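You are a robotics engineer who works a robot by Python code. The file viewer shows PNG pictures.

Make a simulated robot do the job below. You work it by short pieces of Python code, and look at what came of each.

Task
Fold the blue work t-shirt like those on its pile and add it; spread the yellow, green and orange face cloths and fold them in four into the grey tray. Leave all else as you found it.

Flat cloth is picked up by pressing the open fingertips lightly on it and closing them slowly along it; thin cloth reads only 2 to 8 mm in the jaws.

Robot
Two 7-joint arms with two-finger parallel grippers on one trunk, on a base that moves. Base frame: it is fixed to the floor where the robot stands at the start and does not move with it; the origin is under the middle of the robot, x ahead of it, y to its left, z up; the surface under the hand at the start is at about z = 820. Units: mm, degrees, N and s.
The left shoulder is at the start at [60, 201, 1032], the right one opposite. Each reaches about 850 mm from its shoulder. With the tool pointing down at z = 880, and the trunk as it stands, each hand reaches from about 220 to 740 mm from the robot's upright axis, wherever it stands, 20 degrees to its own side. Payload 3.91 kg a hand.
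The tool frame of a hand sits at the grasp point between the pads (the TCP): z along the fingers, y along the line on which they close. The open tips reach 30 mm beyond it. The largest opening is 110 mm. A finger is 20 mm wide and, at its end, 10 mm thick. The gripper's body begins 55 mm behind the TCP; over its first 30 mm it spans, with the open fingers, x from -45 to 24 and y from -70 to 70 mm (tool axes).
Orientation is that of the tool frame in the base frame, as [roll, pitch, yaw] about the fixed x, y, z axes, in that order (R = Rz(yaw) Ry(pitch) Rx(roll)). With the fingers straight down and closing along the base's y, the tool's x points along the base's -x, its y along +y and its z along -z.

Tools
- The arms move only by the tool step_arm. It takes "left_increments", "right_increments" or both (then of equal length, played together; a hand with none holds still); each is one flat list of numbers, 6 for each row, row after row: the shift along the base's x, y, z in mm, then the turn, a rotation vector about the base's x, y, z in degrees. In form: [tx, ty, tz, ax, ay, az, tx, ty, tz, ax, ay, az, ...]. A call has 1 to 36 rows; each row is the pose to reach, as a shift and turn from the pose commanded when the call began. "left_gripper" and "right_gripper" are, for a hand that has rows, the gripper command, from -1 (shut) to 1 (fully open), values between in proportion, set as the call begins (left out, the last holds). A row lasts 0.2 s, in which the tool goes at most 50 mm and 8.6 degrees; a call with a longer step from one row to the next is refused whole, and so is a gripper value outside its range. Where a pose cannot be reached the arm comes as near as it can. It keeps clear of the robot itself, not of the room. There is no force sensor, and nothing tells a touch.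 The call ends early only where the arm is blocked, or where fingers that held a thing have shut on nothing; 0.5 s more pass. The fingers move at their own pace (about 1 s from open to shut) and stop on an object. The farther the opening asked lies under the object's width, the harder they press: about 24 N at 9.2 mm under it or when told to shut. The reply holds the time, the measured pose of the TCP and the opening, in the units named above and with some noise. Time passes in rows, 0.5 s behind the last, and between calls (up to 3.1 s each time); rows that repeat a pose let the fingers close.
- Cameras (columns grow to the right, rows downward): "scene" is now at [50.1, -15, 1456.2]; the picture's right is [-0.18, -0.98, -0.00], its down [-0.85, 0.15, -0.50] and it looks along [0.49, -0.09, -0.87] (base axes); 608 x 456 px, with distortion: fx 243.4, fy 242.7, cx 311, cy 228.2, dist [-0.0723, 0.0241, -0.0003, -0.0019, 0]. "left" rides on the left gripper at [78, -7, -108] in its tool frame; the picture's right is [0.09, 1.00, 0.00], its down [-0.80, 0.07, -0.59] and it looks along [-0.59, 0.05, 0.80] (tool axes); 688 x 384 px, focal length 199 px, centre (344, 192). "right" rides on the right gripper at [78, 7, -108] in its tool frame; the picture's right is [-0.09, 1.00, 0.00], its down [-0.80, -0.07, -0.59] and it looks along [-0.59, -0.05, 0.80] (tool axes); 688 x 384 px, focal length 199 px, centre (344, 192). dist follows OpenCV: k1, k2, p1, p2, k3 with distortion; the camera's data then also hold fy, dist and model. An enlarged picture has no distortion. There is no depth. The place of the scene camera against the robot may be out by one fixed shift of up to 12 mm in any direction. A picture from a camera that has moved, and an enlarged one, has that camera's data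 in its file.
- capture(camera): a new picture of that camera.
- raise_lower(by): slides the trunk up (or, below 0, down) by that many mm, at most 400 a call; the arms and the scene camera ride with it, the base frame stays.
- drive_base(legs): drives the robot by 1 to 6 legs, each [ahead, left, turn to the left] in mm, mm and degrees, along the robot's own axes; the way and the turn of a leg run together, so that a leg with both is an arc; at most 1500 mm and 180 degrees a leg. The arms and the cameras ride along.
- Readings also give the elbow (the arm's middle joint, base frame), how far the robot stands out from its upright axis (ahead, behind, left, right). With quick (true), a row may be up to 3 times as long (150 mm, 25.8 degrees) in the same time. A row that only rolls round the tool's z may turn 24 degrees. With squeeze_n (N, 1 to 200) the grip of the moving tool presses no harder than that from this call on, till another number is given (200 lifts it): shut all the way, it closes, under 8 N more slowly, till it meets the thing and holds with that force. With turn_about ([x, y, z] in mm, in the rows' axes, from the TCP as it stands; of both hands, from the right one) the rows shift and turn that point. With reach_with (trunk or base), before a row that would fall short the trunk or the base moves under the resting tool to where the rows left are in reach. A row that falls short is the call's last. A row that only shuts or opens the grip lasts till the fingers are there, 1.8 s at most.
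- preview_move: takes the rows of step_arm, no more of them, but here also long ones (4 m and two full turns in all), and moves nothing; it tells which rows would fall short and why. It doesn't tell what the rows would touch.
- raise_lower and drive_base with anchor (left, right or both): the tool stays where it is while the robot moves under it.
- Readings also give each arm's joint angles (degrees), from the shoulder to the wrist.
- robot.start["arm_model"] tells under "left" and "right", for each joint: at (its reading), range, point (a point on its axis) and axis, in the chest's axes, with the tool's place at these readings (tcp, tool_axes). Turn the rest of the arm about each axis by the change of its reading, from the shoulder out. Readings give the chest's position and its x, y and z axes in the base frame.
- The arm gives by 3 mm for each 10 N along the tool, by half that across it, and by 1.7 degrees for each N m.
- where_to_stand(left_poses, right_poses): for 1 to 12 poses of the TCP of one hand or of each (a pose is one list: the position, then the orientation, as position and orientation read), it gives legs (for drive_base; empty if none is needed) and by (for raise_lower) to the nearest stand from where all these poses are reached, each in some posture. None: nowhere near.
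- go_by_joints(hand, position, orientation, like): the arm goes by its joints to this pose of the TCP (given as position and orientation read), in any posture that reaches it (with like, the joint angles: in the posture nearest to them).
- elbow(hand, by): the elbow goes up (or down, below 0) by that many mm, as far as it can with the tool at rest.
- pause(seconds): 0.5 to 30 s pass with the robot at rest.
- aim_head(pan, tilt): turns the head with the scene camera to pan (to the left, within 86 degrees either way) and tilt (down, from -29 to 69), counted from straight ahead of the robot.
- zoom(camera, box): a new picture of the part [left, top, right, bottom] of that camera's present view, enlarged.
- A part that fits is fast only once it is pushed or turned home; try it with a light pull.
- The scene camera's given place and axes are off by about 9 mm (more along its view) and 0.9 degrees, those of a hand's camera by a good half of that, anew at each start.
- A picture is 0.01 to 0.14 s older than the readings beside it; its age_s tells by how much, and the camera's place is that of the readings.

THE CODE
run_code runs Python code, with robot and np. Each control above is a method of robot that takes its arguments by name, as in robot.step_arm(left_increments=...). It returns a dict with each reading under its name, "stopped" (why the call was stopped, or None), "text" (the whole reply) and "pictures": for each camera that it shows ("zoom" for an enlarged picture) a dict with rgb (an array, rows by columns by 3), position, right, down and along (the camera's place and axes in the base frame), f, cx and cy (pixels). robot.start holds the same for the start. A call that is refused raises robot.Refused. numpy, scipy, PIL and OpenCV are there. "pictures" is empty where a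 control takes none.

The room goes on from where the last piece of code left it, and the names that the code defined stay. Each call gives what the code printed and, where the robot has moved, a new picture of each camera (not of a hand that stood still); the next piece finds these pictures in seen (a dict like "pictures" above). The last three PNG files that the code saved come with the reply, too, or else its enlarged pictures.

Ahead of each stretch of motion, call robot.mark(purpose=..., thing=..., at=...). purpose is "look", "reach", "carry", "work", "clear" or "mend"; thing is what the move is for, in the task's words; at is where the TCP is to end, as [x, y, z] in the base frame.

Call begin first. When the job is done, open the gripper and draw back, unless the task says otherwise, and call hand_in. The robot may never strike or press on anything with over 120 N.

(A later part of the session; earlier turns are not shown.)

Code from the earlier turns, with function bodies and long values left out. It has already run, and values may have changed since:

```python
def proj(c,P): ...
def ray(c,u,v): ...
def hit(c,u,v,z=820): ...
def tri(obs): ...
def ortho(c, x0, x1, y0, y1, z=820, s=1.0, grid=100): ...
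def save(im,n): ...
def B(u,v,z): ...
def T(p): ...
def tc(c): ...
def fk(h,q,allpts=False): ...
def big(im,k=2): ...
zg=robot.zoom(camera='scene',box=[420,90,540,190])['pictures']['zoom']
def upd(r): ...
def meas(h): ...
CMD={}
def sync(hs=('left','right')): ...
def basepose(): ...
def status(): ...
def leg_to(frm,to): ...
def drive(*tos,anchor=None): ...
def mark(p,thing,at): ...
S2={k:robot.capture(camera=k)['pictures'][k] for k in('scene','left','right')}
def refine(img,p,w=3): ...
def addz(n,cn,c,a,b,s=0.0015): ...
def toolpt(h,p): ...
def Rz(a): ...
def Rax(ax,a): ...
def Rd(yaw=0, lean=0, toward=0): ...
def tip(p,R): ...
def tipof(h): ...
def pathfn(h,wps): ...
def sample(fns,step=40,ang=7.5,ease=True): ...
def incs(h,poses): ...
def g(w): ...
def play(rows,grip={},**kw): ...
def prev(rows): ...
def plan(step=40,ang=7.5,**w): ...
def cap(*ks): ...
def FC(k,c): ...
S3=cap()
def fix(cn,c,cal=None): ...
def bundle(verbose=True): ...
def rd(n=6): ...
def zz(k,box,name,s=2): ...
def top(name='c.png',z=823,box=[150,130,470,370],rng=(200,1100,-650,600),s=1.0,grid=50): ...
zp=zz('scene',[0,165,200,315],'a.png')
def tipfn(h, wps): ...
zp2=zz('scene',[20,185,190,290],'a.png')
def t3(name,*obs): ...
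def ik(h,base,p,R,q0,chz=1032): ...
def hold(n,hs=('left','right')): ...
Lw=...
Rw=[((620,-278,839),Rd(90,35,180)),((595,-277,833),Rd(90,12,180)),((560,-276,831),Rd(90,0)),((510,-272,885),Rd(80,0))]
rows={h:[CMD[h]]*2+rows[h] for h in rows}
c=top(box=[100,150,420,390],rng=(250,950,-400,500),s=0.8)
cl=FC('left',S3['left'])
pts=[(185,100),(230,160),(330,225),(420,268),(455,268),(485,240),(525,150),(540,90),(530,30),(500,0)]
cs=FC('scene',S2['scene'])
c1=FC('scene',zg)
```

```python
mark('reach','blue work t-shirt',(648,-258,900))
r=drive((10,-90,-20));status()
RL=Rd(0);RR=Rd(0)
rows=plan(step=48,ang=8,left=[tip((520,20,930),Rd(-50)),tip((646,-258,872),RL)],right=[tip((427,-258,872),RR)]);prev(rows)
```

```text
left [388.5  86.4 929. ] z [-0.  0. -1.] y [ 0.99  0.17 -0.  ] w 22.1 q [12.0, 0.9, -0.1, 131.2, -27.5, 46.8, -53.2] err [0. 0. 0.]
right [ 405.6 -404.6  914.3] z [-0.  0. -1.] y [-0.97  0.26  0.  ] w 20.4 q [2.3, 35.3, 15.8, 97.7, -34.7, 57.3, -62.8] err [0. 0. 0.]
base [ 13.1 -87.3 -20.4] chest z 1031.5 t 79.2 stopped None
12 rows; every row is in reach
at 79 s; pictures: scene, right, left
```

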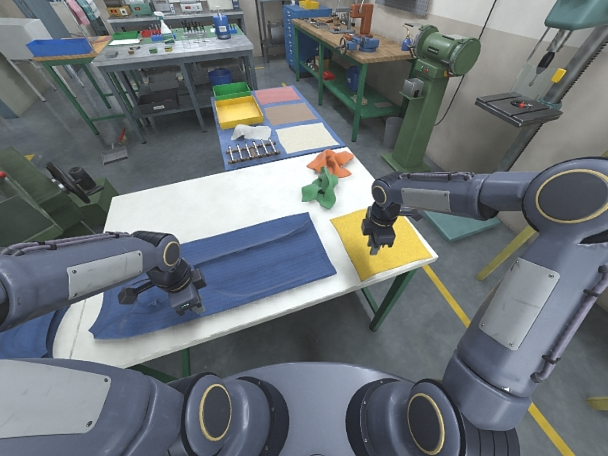

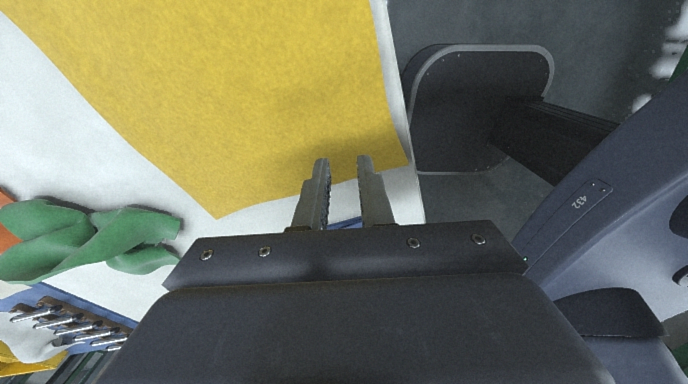

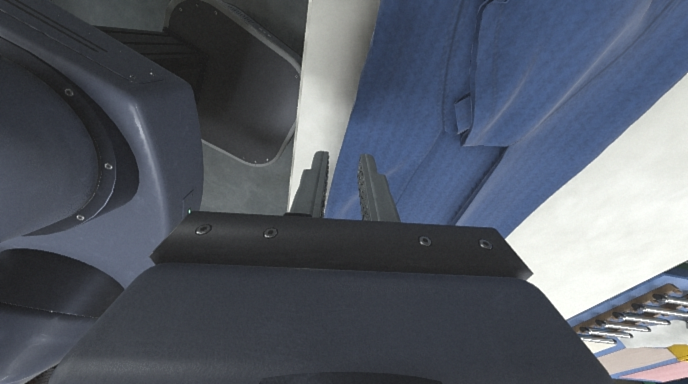

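```python
play(rows,grip={'left':54,'right':54});status()
S6=cap()
save(ortho(FC('left',S6['left']),560,720,-340,-180,z=826,s=.3,grid=20),'a.png');save(ortho(FC('right',S6['right']),360,520,-340,-180,z=826,s=.3,grid=20),'b.png')
c=top(box=[40,170,360,410],rng=(250,950,-400,500),s=0.8)
```

```text
left [ 645.2 -258.9  903.4] z [-0. -0. -1.] y [ 0.  1. -0.] w 54.1 q [-17.0, 69.1, -5.8, 38.8, -14.3, 77.7, 38.7] err [-0.8 -0.9  1.4]
right [ 425.8 -259.7  902.2] z [-0. -0. -1.] y [-0.  1. -0.] w 54.3 q [-27.3, 43.2, 0.2, 96.3, -23.0, 52.3, 23.1] err [-1.2 -1.7  0.2]
base [ 12.8 -87.6 -20.4] chest z 1031.5 t 82.8 stopped None
at 83 s; pictures: scene, right, left, a.png, b.png, c.png
```

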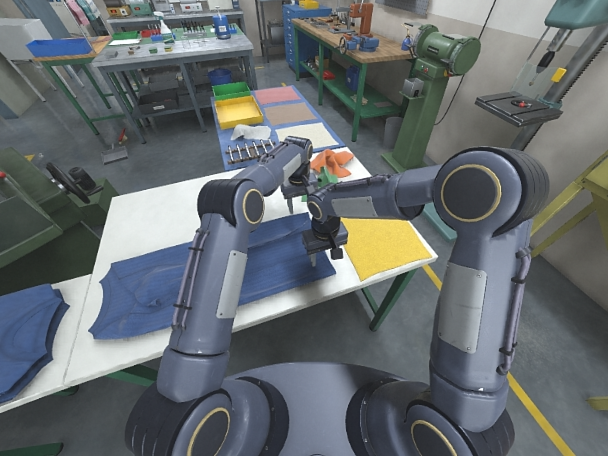

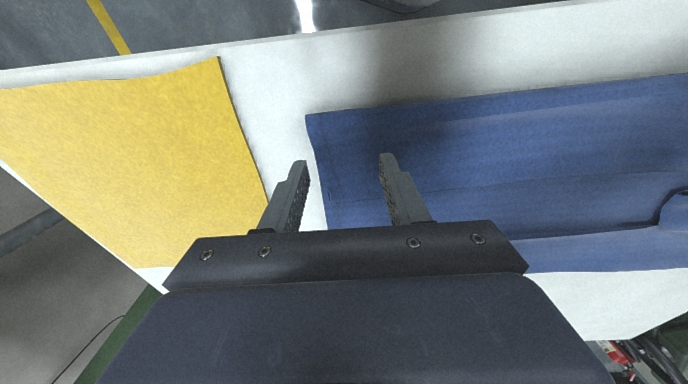

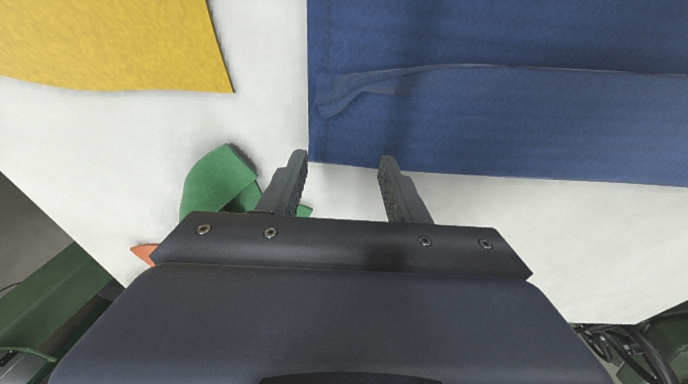

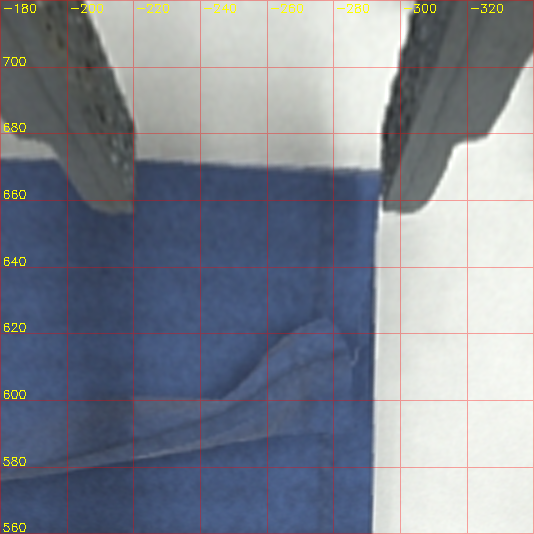

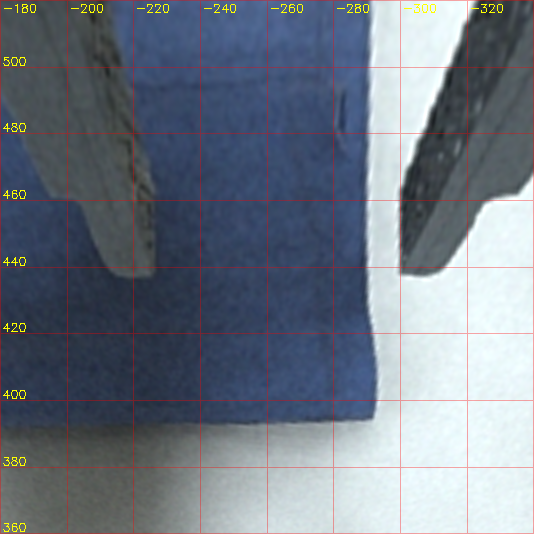

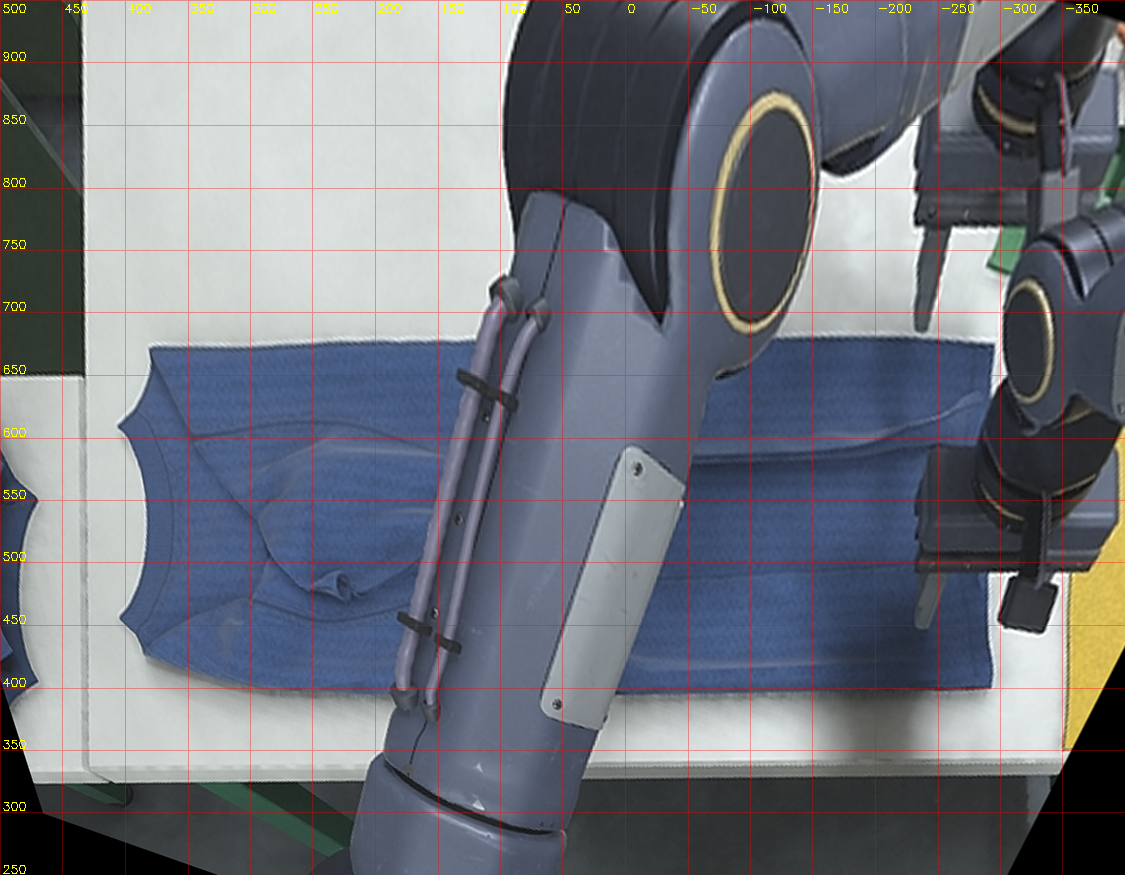

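```python
mark('reach','blue work t-shirt',(645,-253,853))
rows=plan(step=20,left=[tip((645,-252,842),RL),tip((645,-252,821),RL)],right=[tip((427,-249,842),RR),tip((427,-249,822),RR)])
play(rows);status()
mark('work','blue work t-shirt',(645,-253,853))
play(hold(1),grip={'left':0,'right':0},squeeze_n=7);status()
zz('left',[234,80,474,220],'a.png',1);zz('right',[234,80,474,220],'b.png',1)
```

```text
left [ 644.5 -253.3  855.5] z [ 0. -0. -1.] y [ 0.  1. -0.] w 54.1 q [-15.4, 71.4, -6.1, 42.8, -14.4, 70.9, 38.8] err [-0.5 -1.3  4.5]
right [ 426.1 -250.3  854.7] z [ 0. -0. -1.] y [-0.  1. -0.] w 54.5 q [-27.5, 49.3, -1.3, 97.3, -24.5, 45.3, 25.4] err [-0.9 -1.3  2.7]
base [ 12.8 -87.6 -20.4] chest z 1031.9 t 84.1 stopped None
left [ 644.5 -253.   855.5] z [ 0. -0. -1.] y [ 0.  1. -0.] w 11.1 q [-15.4, 71.2, -6.2, 43.2, -14.4, 70.6, 38.7] err [-0.5 -1.   4.5]
right [ 426.1 -250.1  855.1] z [ 0.01  0.   -1.  ] y [0.01 1.   0.  ] w 9.7 q [-27.6, 48.9, -1.4, 97.6, -24.4, 44.7, 25.7] err [-0.9 -1.1  3.1]
base [ 12.8 -87.6 -20.4] chest z 1031.5 t 88.4 stopped None
at 88 s; pictures: scene, right, left, a.png, b.png
```

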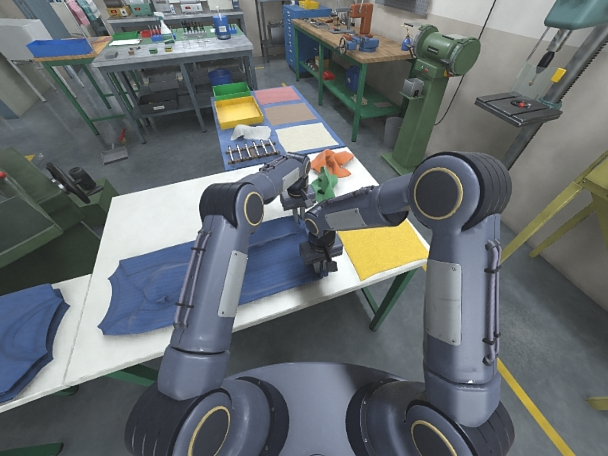

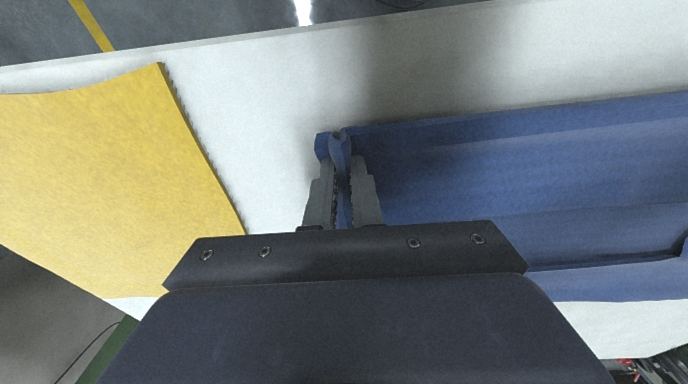

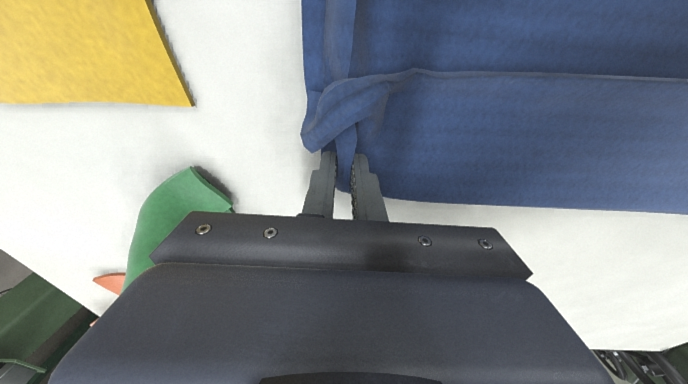

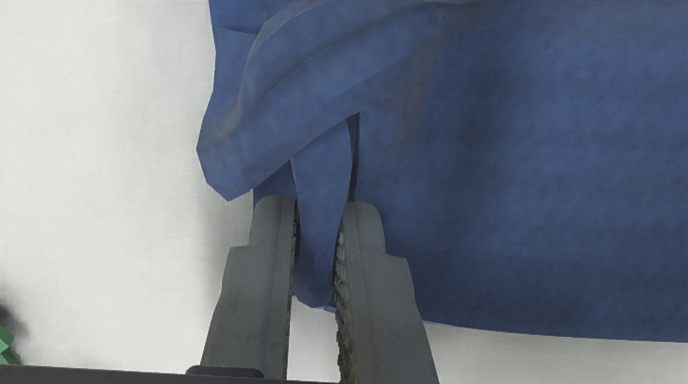

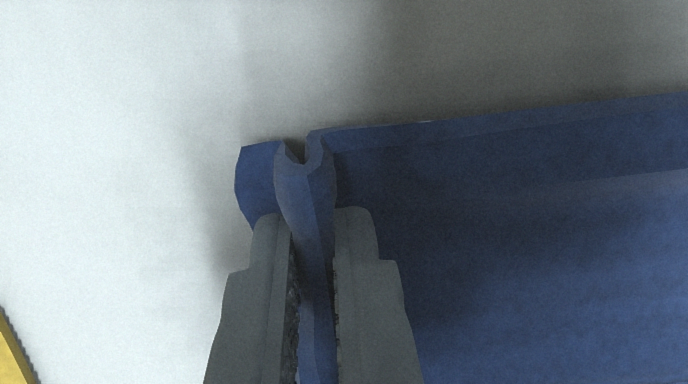

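```python
mark('work','blue work t-shirt',(645,-145,995))
rows=plan(step=30,left=[tip((645,-232,865),RL),tip((645,-145,965),RL)],right=[tip((427,-229,865),RR),tip((427,-142,965),RR)])
prev(rows)
play(rows,grip={'left':0,'right':0},squeeze_n=20);status()
c=top(box=[40,170,360,410],rng=(250,950,-400,500),s=0.8)
```

```text
8 rows; every row is in reach
left [ 643.7 -146.8  996.3] z [-0.  0. -1.] y [0. 1. 0.] w 8.2 q [-13.0, 49.4, -7.1, 54.3, -14.7, 79.9, 31.4] err [-1.3 -1.8  1.3]
right [ 425.7 -143.2  995.4] z [-0. -0. -1.] y [ 0.  1. -0.] w 8.2 q [-41.7, 43.1, 3.7, 84.0, -18.2, 68.5, 33.5] err [-1.3 -1.2  0.4]
base [ 12.8 -87.6 -20.4] chest z 1031.5 t 91.1 stopped None
at 91 s; pictures: scene, right, left, c.png
```

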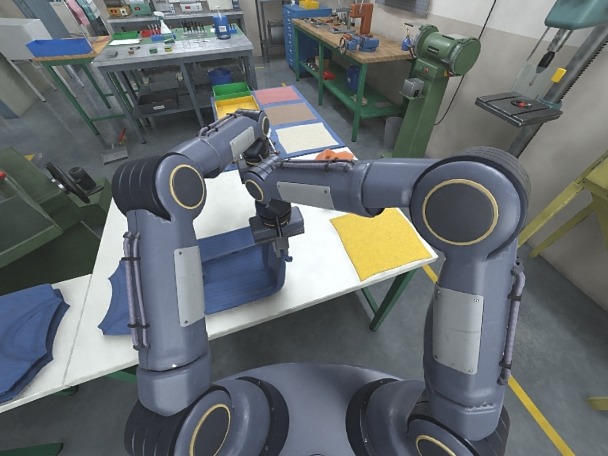

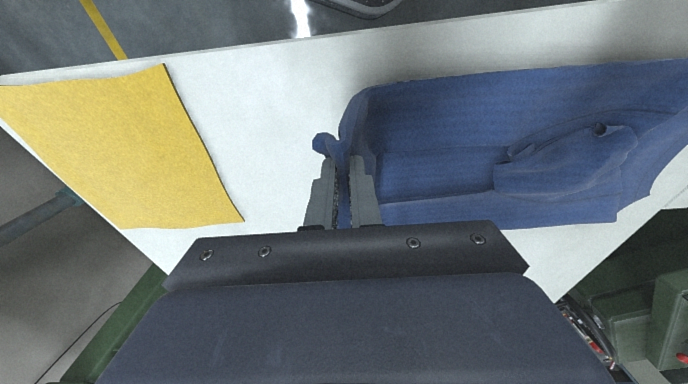

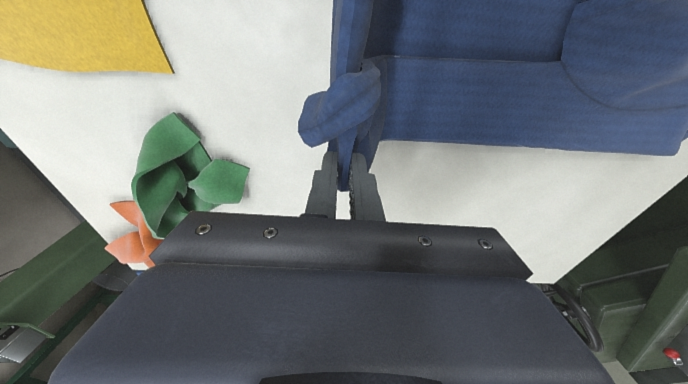

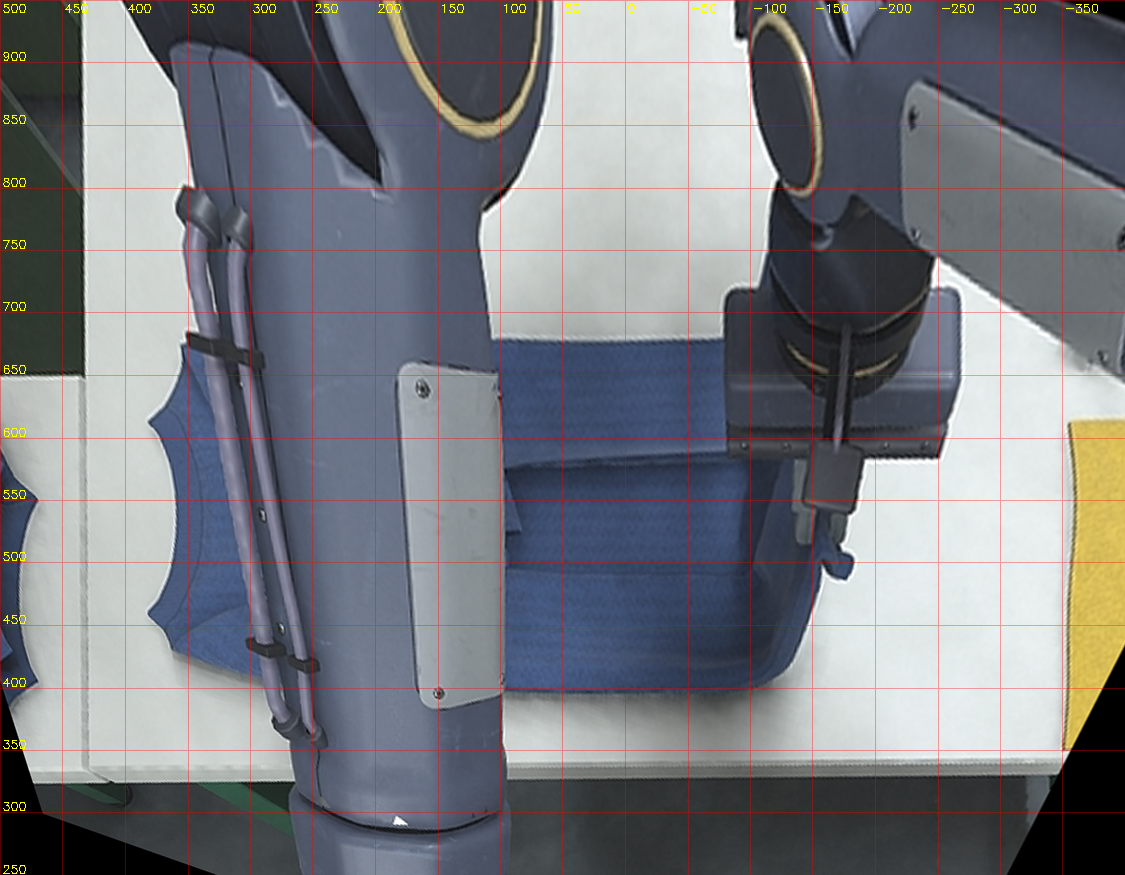

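```python
mark('work','blue work t-shirt',(645,178,995))
r=drive((13,237,-20.4));status()
c=top(box=[130,170,450,410],rng=(250,950,-300,600),s=0.8)
```

```text
left [641.9 172.4 995.4] z [-0.  0. -1.] y [0.01 1.   0.  ] w 8.2 q [-12.9, 49.4, -7.1, 54.4, -14.7, 79.7, 31.3] err [0. 0. 0.]
right [423.8 177.5 995.3] z [-0.   -0.01 -1.  ] y [ 0.01  1.   -0.01] w 8.2 q [-41.8, 43.2, 3.7, 83.9, -18.2, 68.5, 33.6] err [0. 0. 0.]
base [ 10.5 236.5 -20.5] chest z 1031.5 t 93.6 stopped None
at 94 s; pictures: scene, right, left, c.png
```

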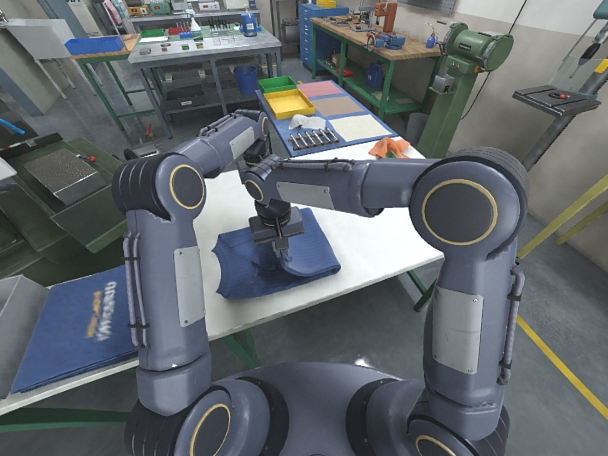

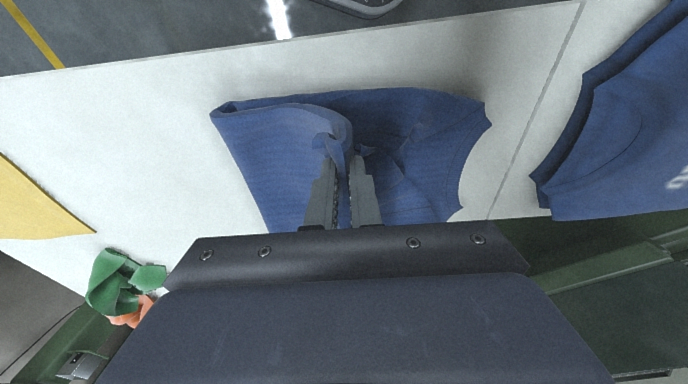

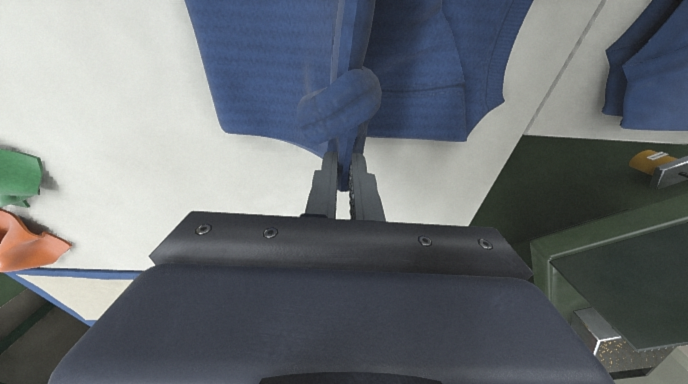

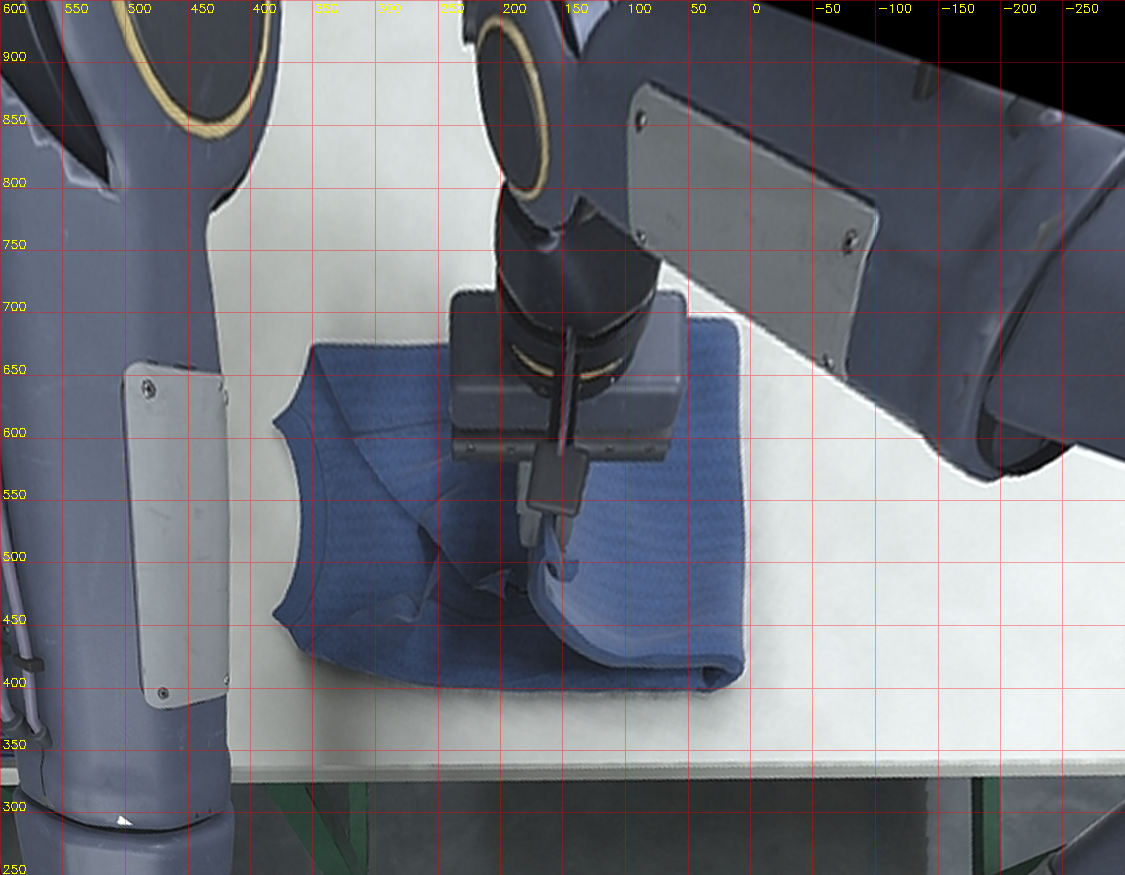

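```python
mark('work','blue work t-shirt',(643,278,885))
Lw=[((644,222,925),Rd(0,12,90)),((644,262,858),Rd(0,25,90))]
Rw=[((426,226,925),Rd(0,12,90)),((426,266,858),Rd(0,25,90))]
rows=plan(step=25,left=tipfn('left',Lw),right=tipfn('right',Rw));prev(rows)
```

```text
8 rows; every row is in reach
at 94 s; pictures: scene
```

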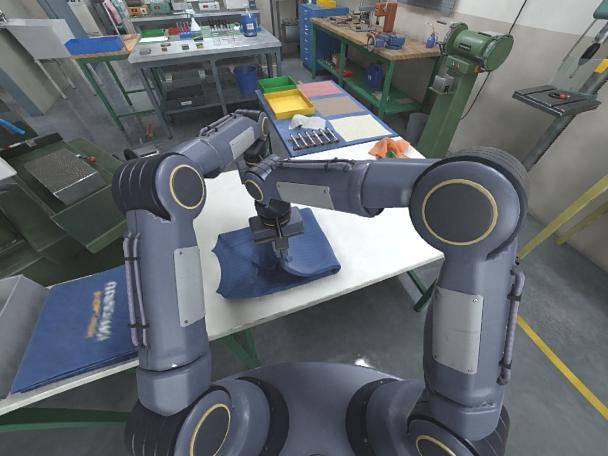

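```python
play(rows);status()
c=top(box=[180,190,380,340],rng=(300,800,-100,500),s=0.6,z=830);save(big(c['rgb']),'b.png')
```

```text
left [643.7 275.2 884.7] z [-0.   -0.42 -0.91] y [-0.    0.91 -0.42] w 7.9 q [16.3, 43.5, 4.4, 77.3, 3.1, 51.7, 4.0] err [-0.3  0.5 -0.5]
right [425.8 278.8 885.5] z [-0.   -0.42 -0.91] y [ 0.    0.91 -0.42] w 7.9 q [-59.8, 71.9, -3.0, 65.0, -26.8, 78.8, 49.8] err [-0.2  0.1  0.3]
base [ 10.5 236.5 -20.5] chest z 1031.5 t 95.8 stopped None
at 96 s; pictures: scene, right, left, c.png, b.png
```

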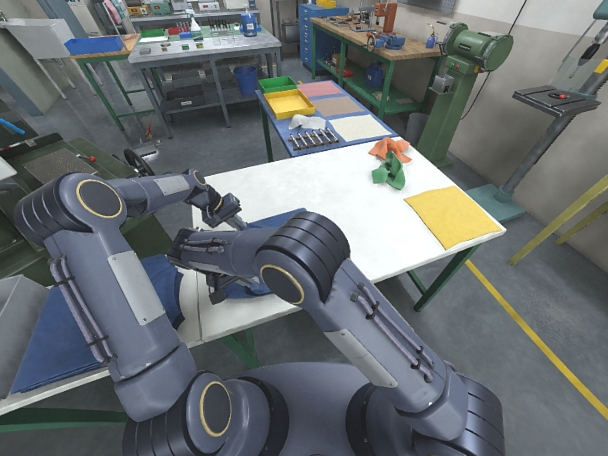

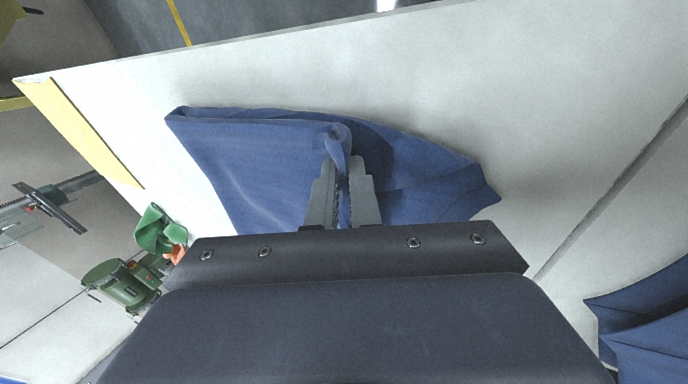

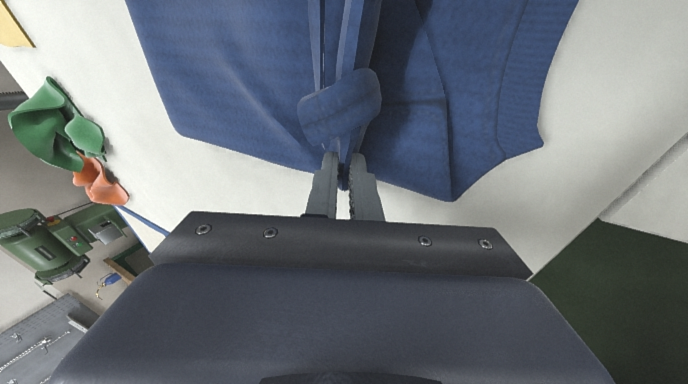

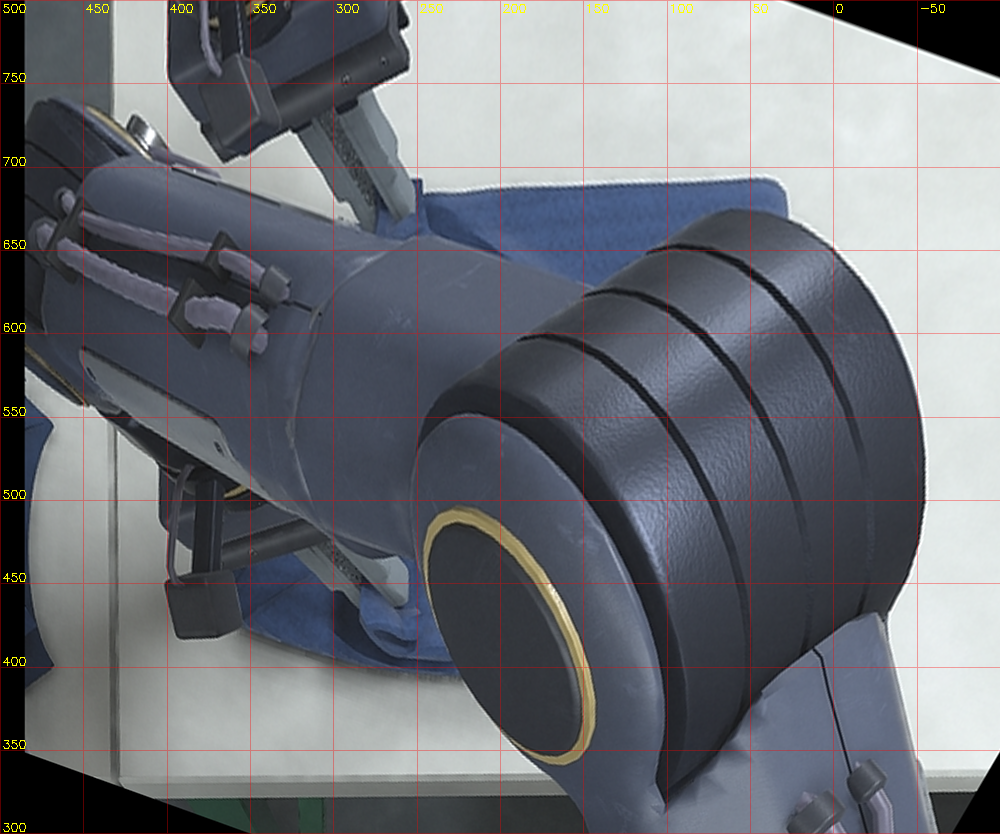

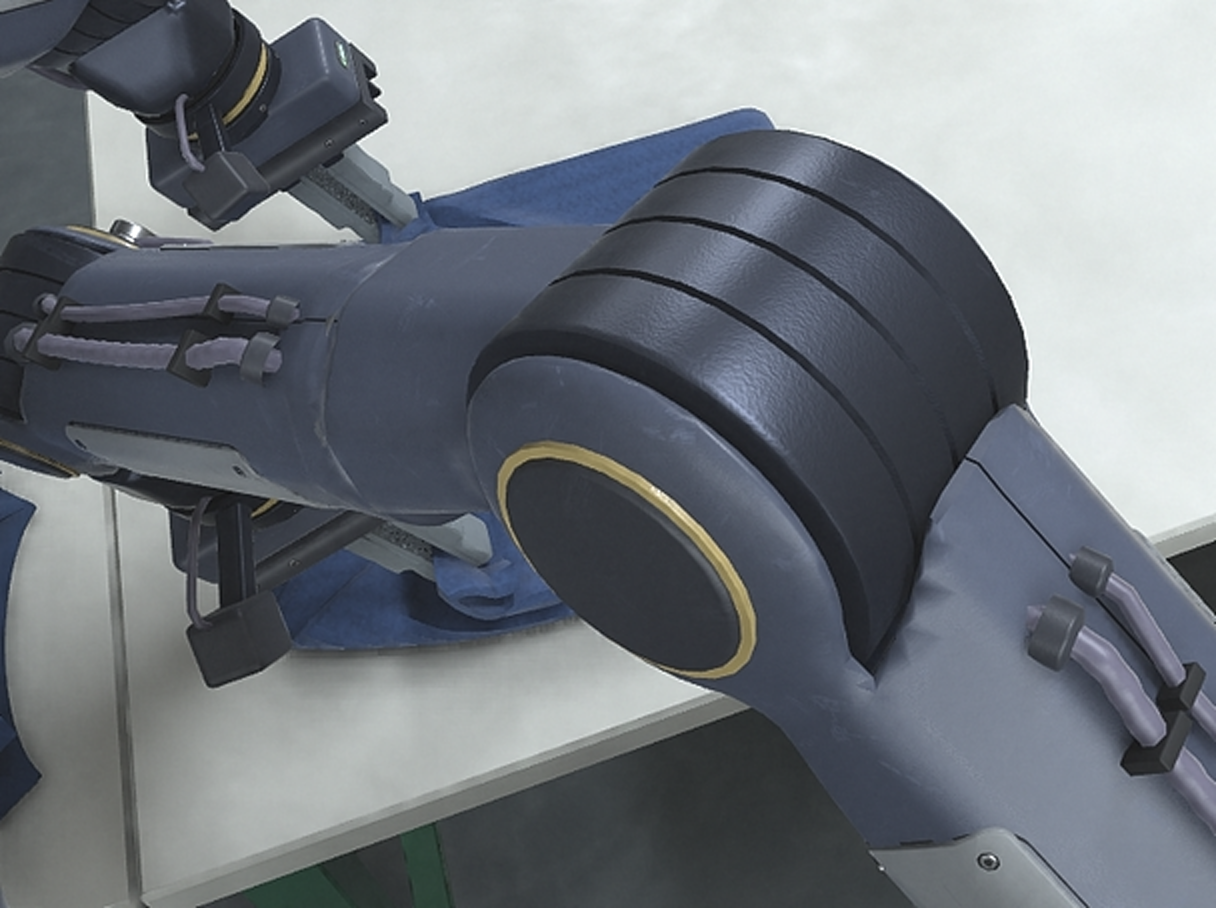

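```python
mark('clear','blue work t-shirt',(644,330,930))
Lw=[((644,275,850),Rd(0,12,90)),((644,305,843),Rd(0)),((644,338,845),Rd(0)),((644,320,905),Rd(0))]
Rw=[((426,279,850),Rd(0,12,90)),((426,309,843),Rd(0)),((426,342,845),Rd(0)),((426,322,905),Rd(0))]
rows=plan(step=25,left=tipfn('left',Lw),right=tipfn('right',Rw))
rows={h:[CMD[h]]*2+rows[h] for h in rows};prev(rows)
ok=play(rows,grip={'left':30,'right':30},squeeze_n=200);status()
mark('reach','blue work t-shirt',(644,80,920))
rows=plan(step=45,left=[tip((644,200,915),RL),tip((644,80,895),RL)],right=[tip((426,200,915),RR),tip((426,80,895),RR)])
if ok: play(rows,grip={'left':70,'right':70});status()
c=top(box=[180,190,380,340],rng=(300,800,-100,500),s=0.6,z=830);save(big(c['rgb']),'b.png')
```

```text
11 rows; every row is in reach
left [644.  319.6 935.3] z [-0.  0. -1.] y [0. 1. 0.] w 29.9 q [-0.1, 40.4, -11.1, 72.7, -14.2, 65.1, 18.1] err [ 0.  -0.4  0.3]
right [425.6 321.7 935. ] z [ 0.01  0.   -1.  ] y [0. 1. 0.] w 29.9 q [-52.7, 61.3, 6.1, 70.5, -18.0, 66.2, 45.8] err [-0.4 -0.3  0. ]
base [ 10.6 236.5 -20.5] chest z 1031.5 t 99.0 stopped None
left [643.5  79.2 925. ] z [-0.  0. -1.] y [0. 1. 0.] w 69.8 q [-17.4, 65.3, -8.7, 41.8, -11.8, 78.3, 36.9] err [-0.5 -0.8  0. ]
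right [425.6  79.5 925.2] z [ 0.  0. -1.] y [0. 1. 0.] w 69.8 q [-29.6, 42.1, 1.3, 94.4, -22.0, 55.7, 24.6] err [-0.4 -0.5  0.2]
base [ 10.6 236.5 -20.5] chest z 1031.5 t 101.0 stopped None
at 101 s; pictures: scene, right, left, c.png, b.png
```

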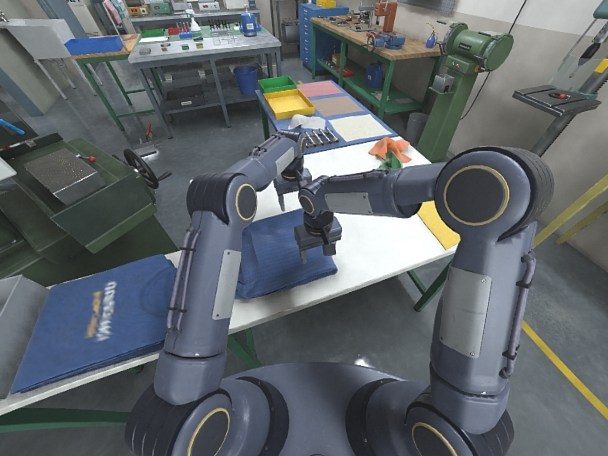

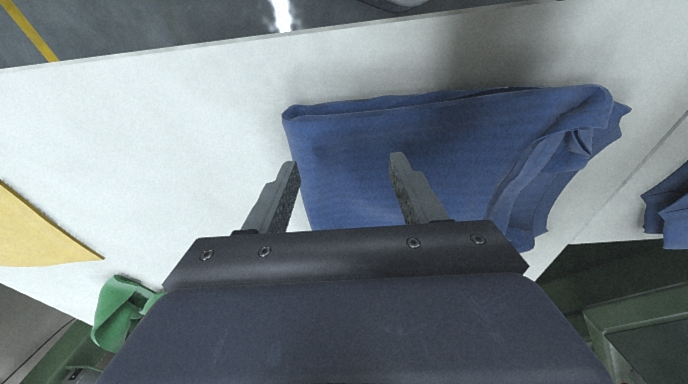

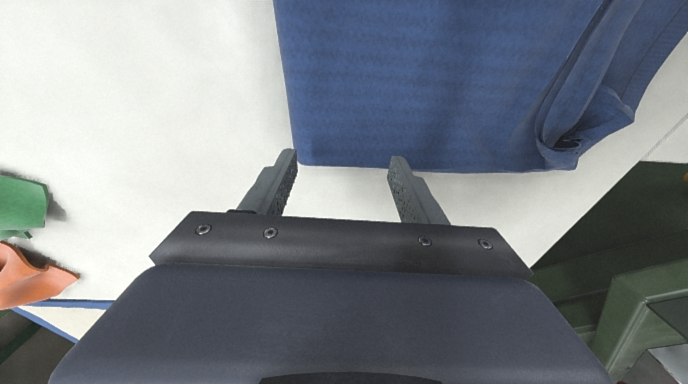

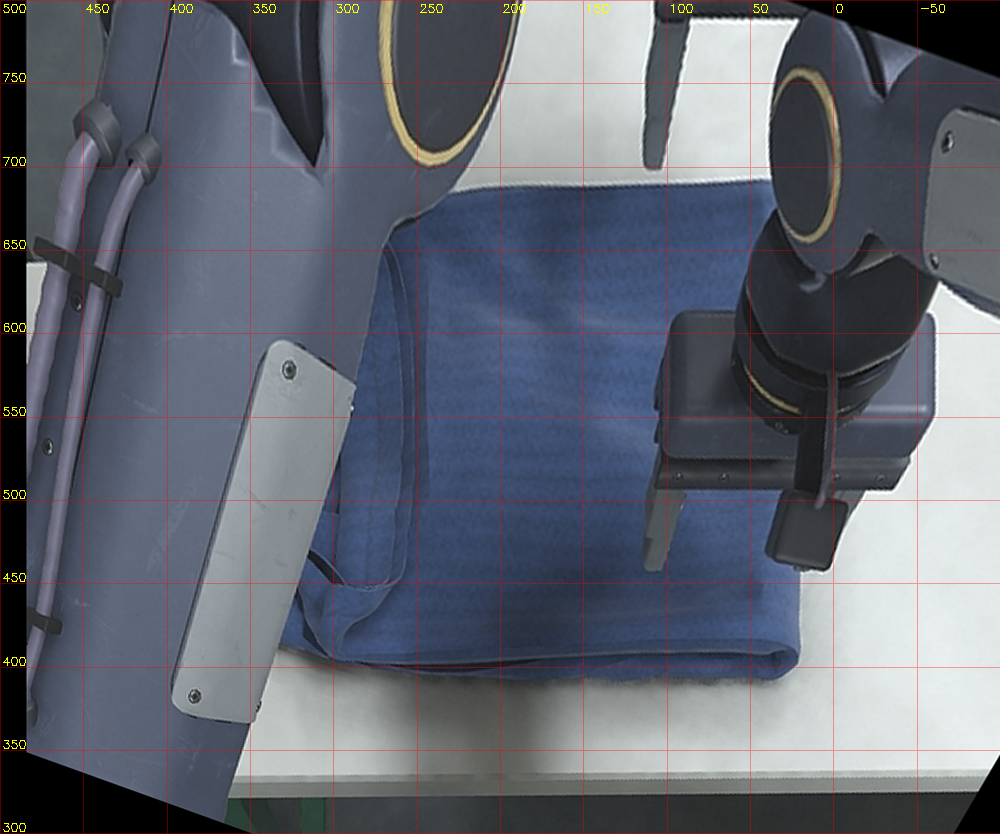

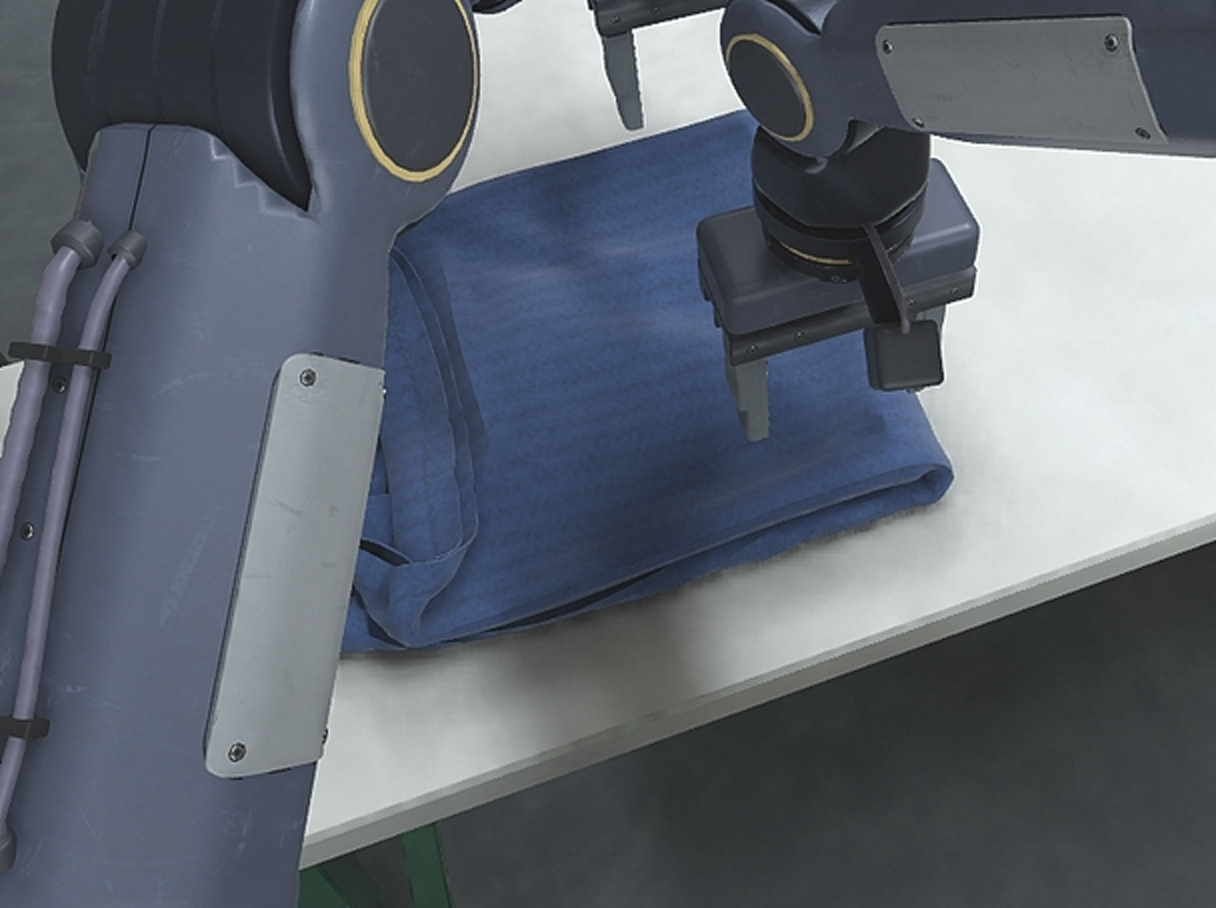

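```python
S7=cap()
save(ortho(FC('left',S7['left']),540,720,-20,180,z=837,s=.3,grid=20),'a.png');save(ortho(FC('right',S7['right']),360,540,-20,180,z=837,s=.3,grid=20),'b.png')
zr=zz('right',[260,80,420,170],'c.png')
```

```text
at 101 s; pictures: a.png, b.png, c.png
```

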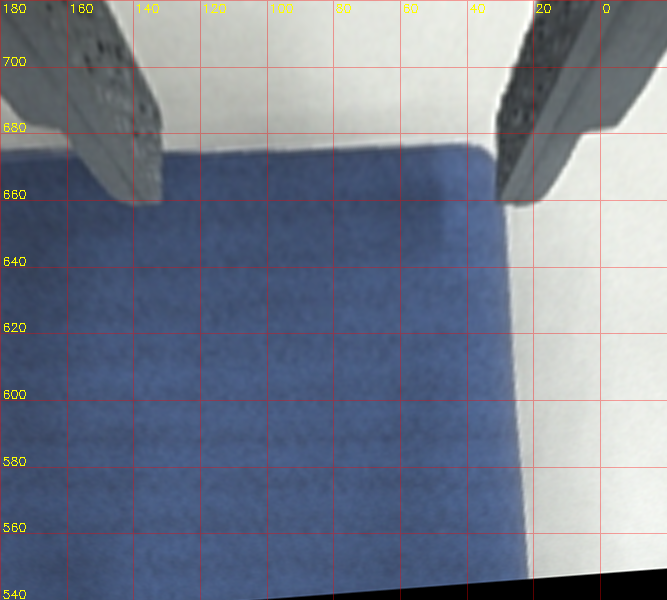

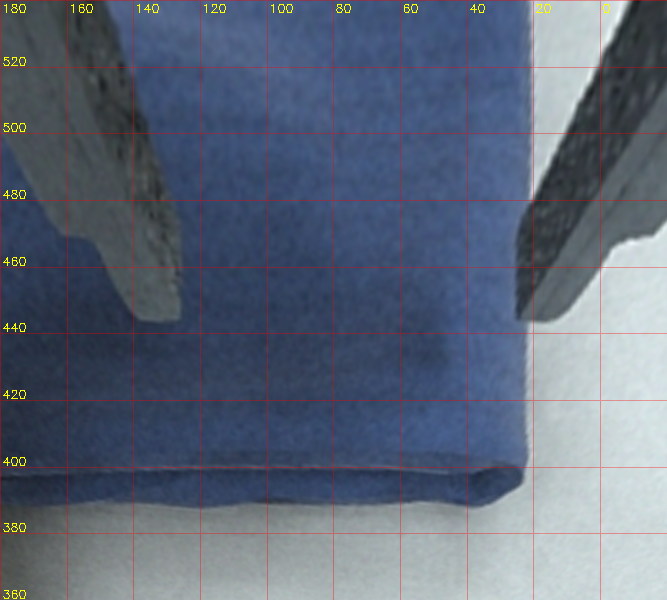

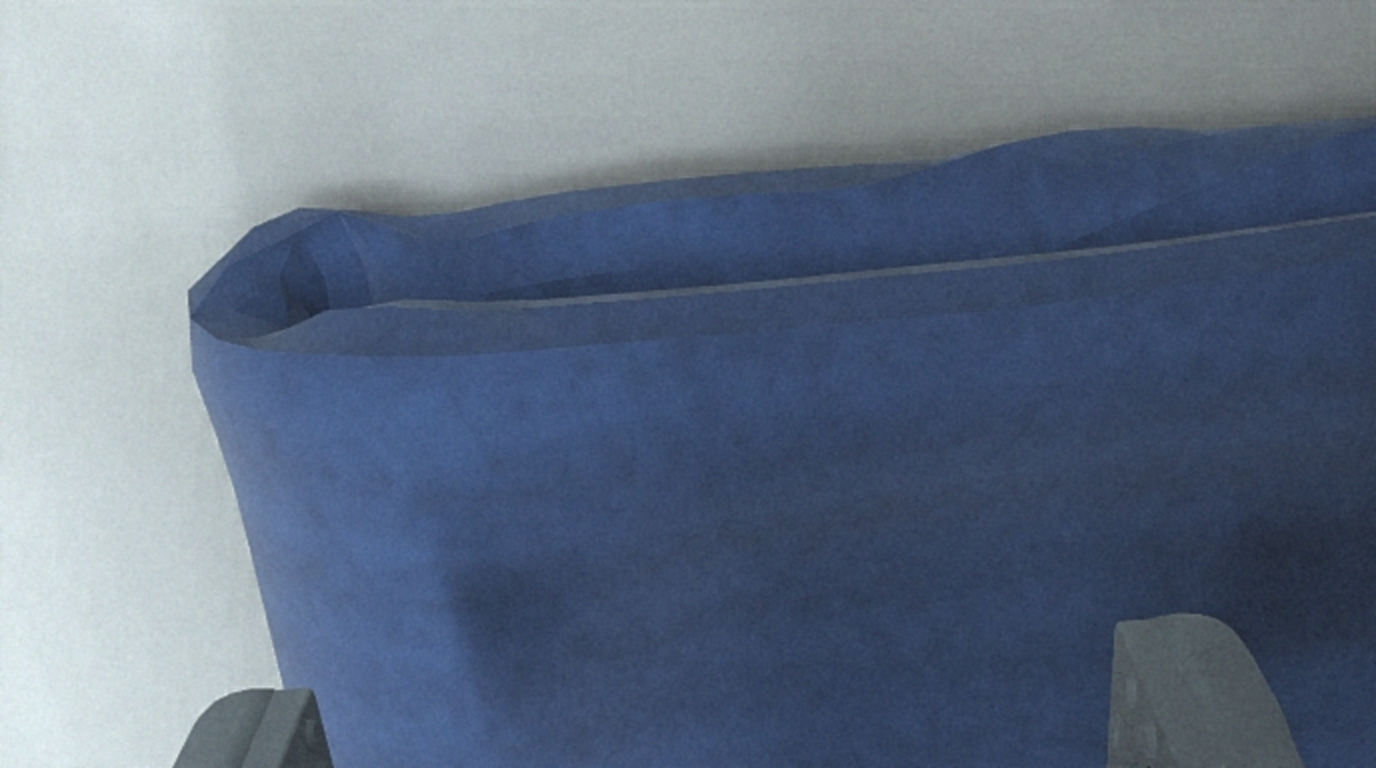

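```python
RL=Rd(0,5,-90);RR=Rd(0,5,-90)
mark('reach','blue work t-shirt',(642,47,857))
rows=plan(step=22,left=[tip((642,50,862),RL),tip((642,50,826),RL)],right=[tip((428,44,862),RR),tip((428,44,826),RR)])
play(rows,grip={'left':54,'right':54});status()
zz('left',[234,80,474,220],'a.png',1);zz('right',[234,80,474,220],'b.png',1)
```

```text
left [641.2  46.  857.3] z [ 0.    0.09 -1.  ] y [0.   1.   0.09] w 54.0 q [-18.8, 77.9, -10.5, 31.3, -13.5, 79.9, 40.0] err [-0.8 -1.4  1.4]
right [426.9  40.2 856.7] z [ 0.    0.09 -1.  ] y [0.   1.   0.09] w 54.0 q [-18.9, 47.0, 2.3, 97.3, -22.1, 44.8, 17.4] err [-1.1 -1.2  0.8]
base [ 10.6 236.5 -20.5] chest z 1031.6 t 102.6 stopped None
at 103 s; pictures: scene, right, left, a.png, b.png
```

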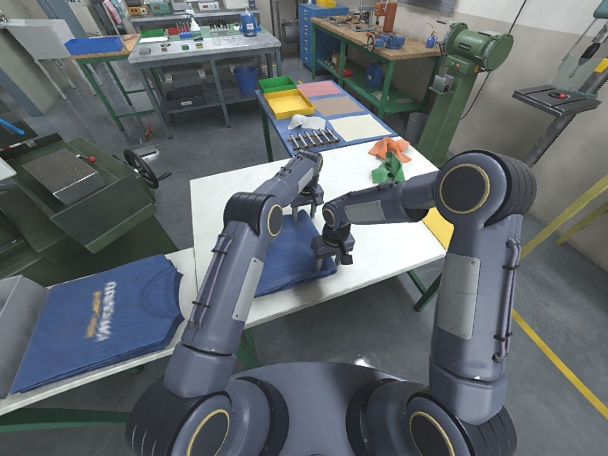

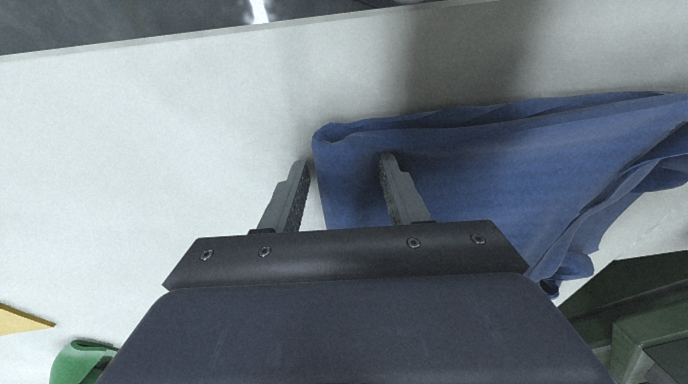

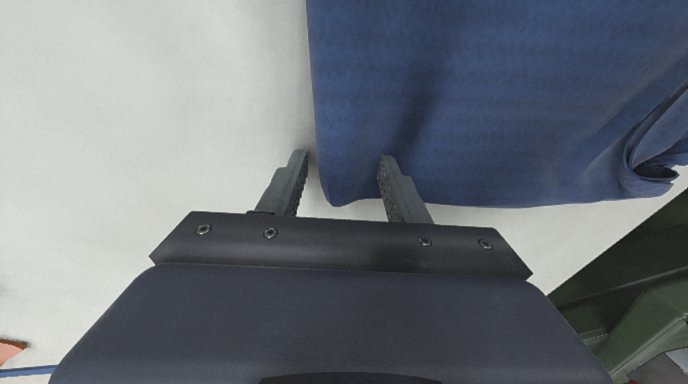

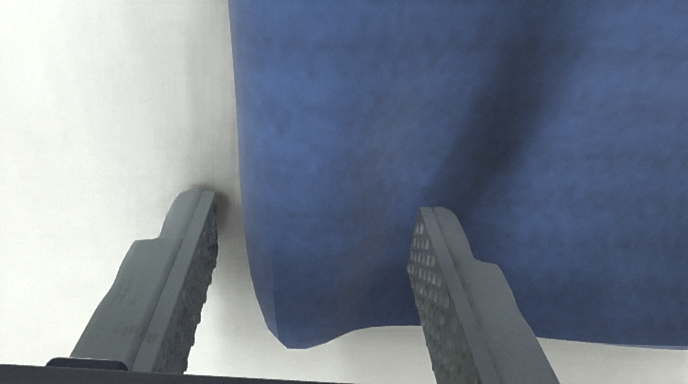

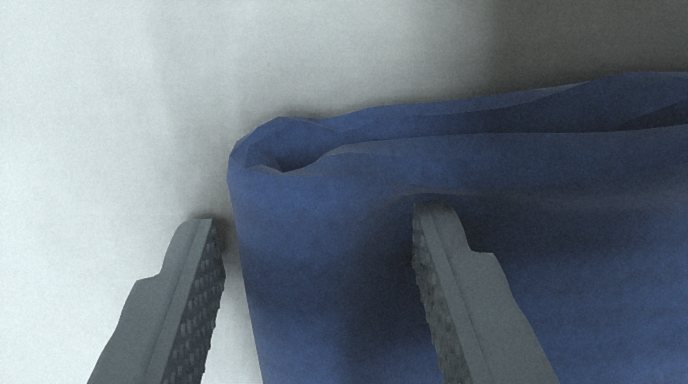

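```python
mark('work','blue work t-shirt',(642,47,857))
play(hold(1),grip={'left':0,'right':0},squeeze_n=7);status()
zz('left',[234,80,474,220],'a.png',1);zz('right',[234,80,474,220],'b.png',1)
c=top(box=[180,190,380,340],rng=(300,800,-100,500),s=0.6,z=830)
```

```text
left [641.5  46.5 858.5] z [ 0.    0.09 -1.  ] y [-0.    1.    0.09] w 19.9 q [-18.6, 77.9, -10.4, 31.1, -13.3, 80.0, 40.1] err [-0.5 -0.9  2.6]
right [428.   40.6 857.7] z [ 0.01  0.09 -1.  ] y [0.   1.   0.09] w 16.3 q [-18.7, 47.0, 2.5, 97.1, -22.0, 44.9, 17.2] err [ 0.  -0.8  1.8]
base [ 10.6 236.5 -20.5] chest z 1031.5 t 106.7 stopped None
at 107 s; pictures: scene, right, left, a.png, b.png, c.png
```

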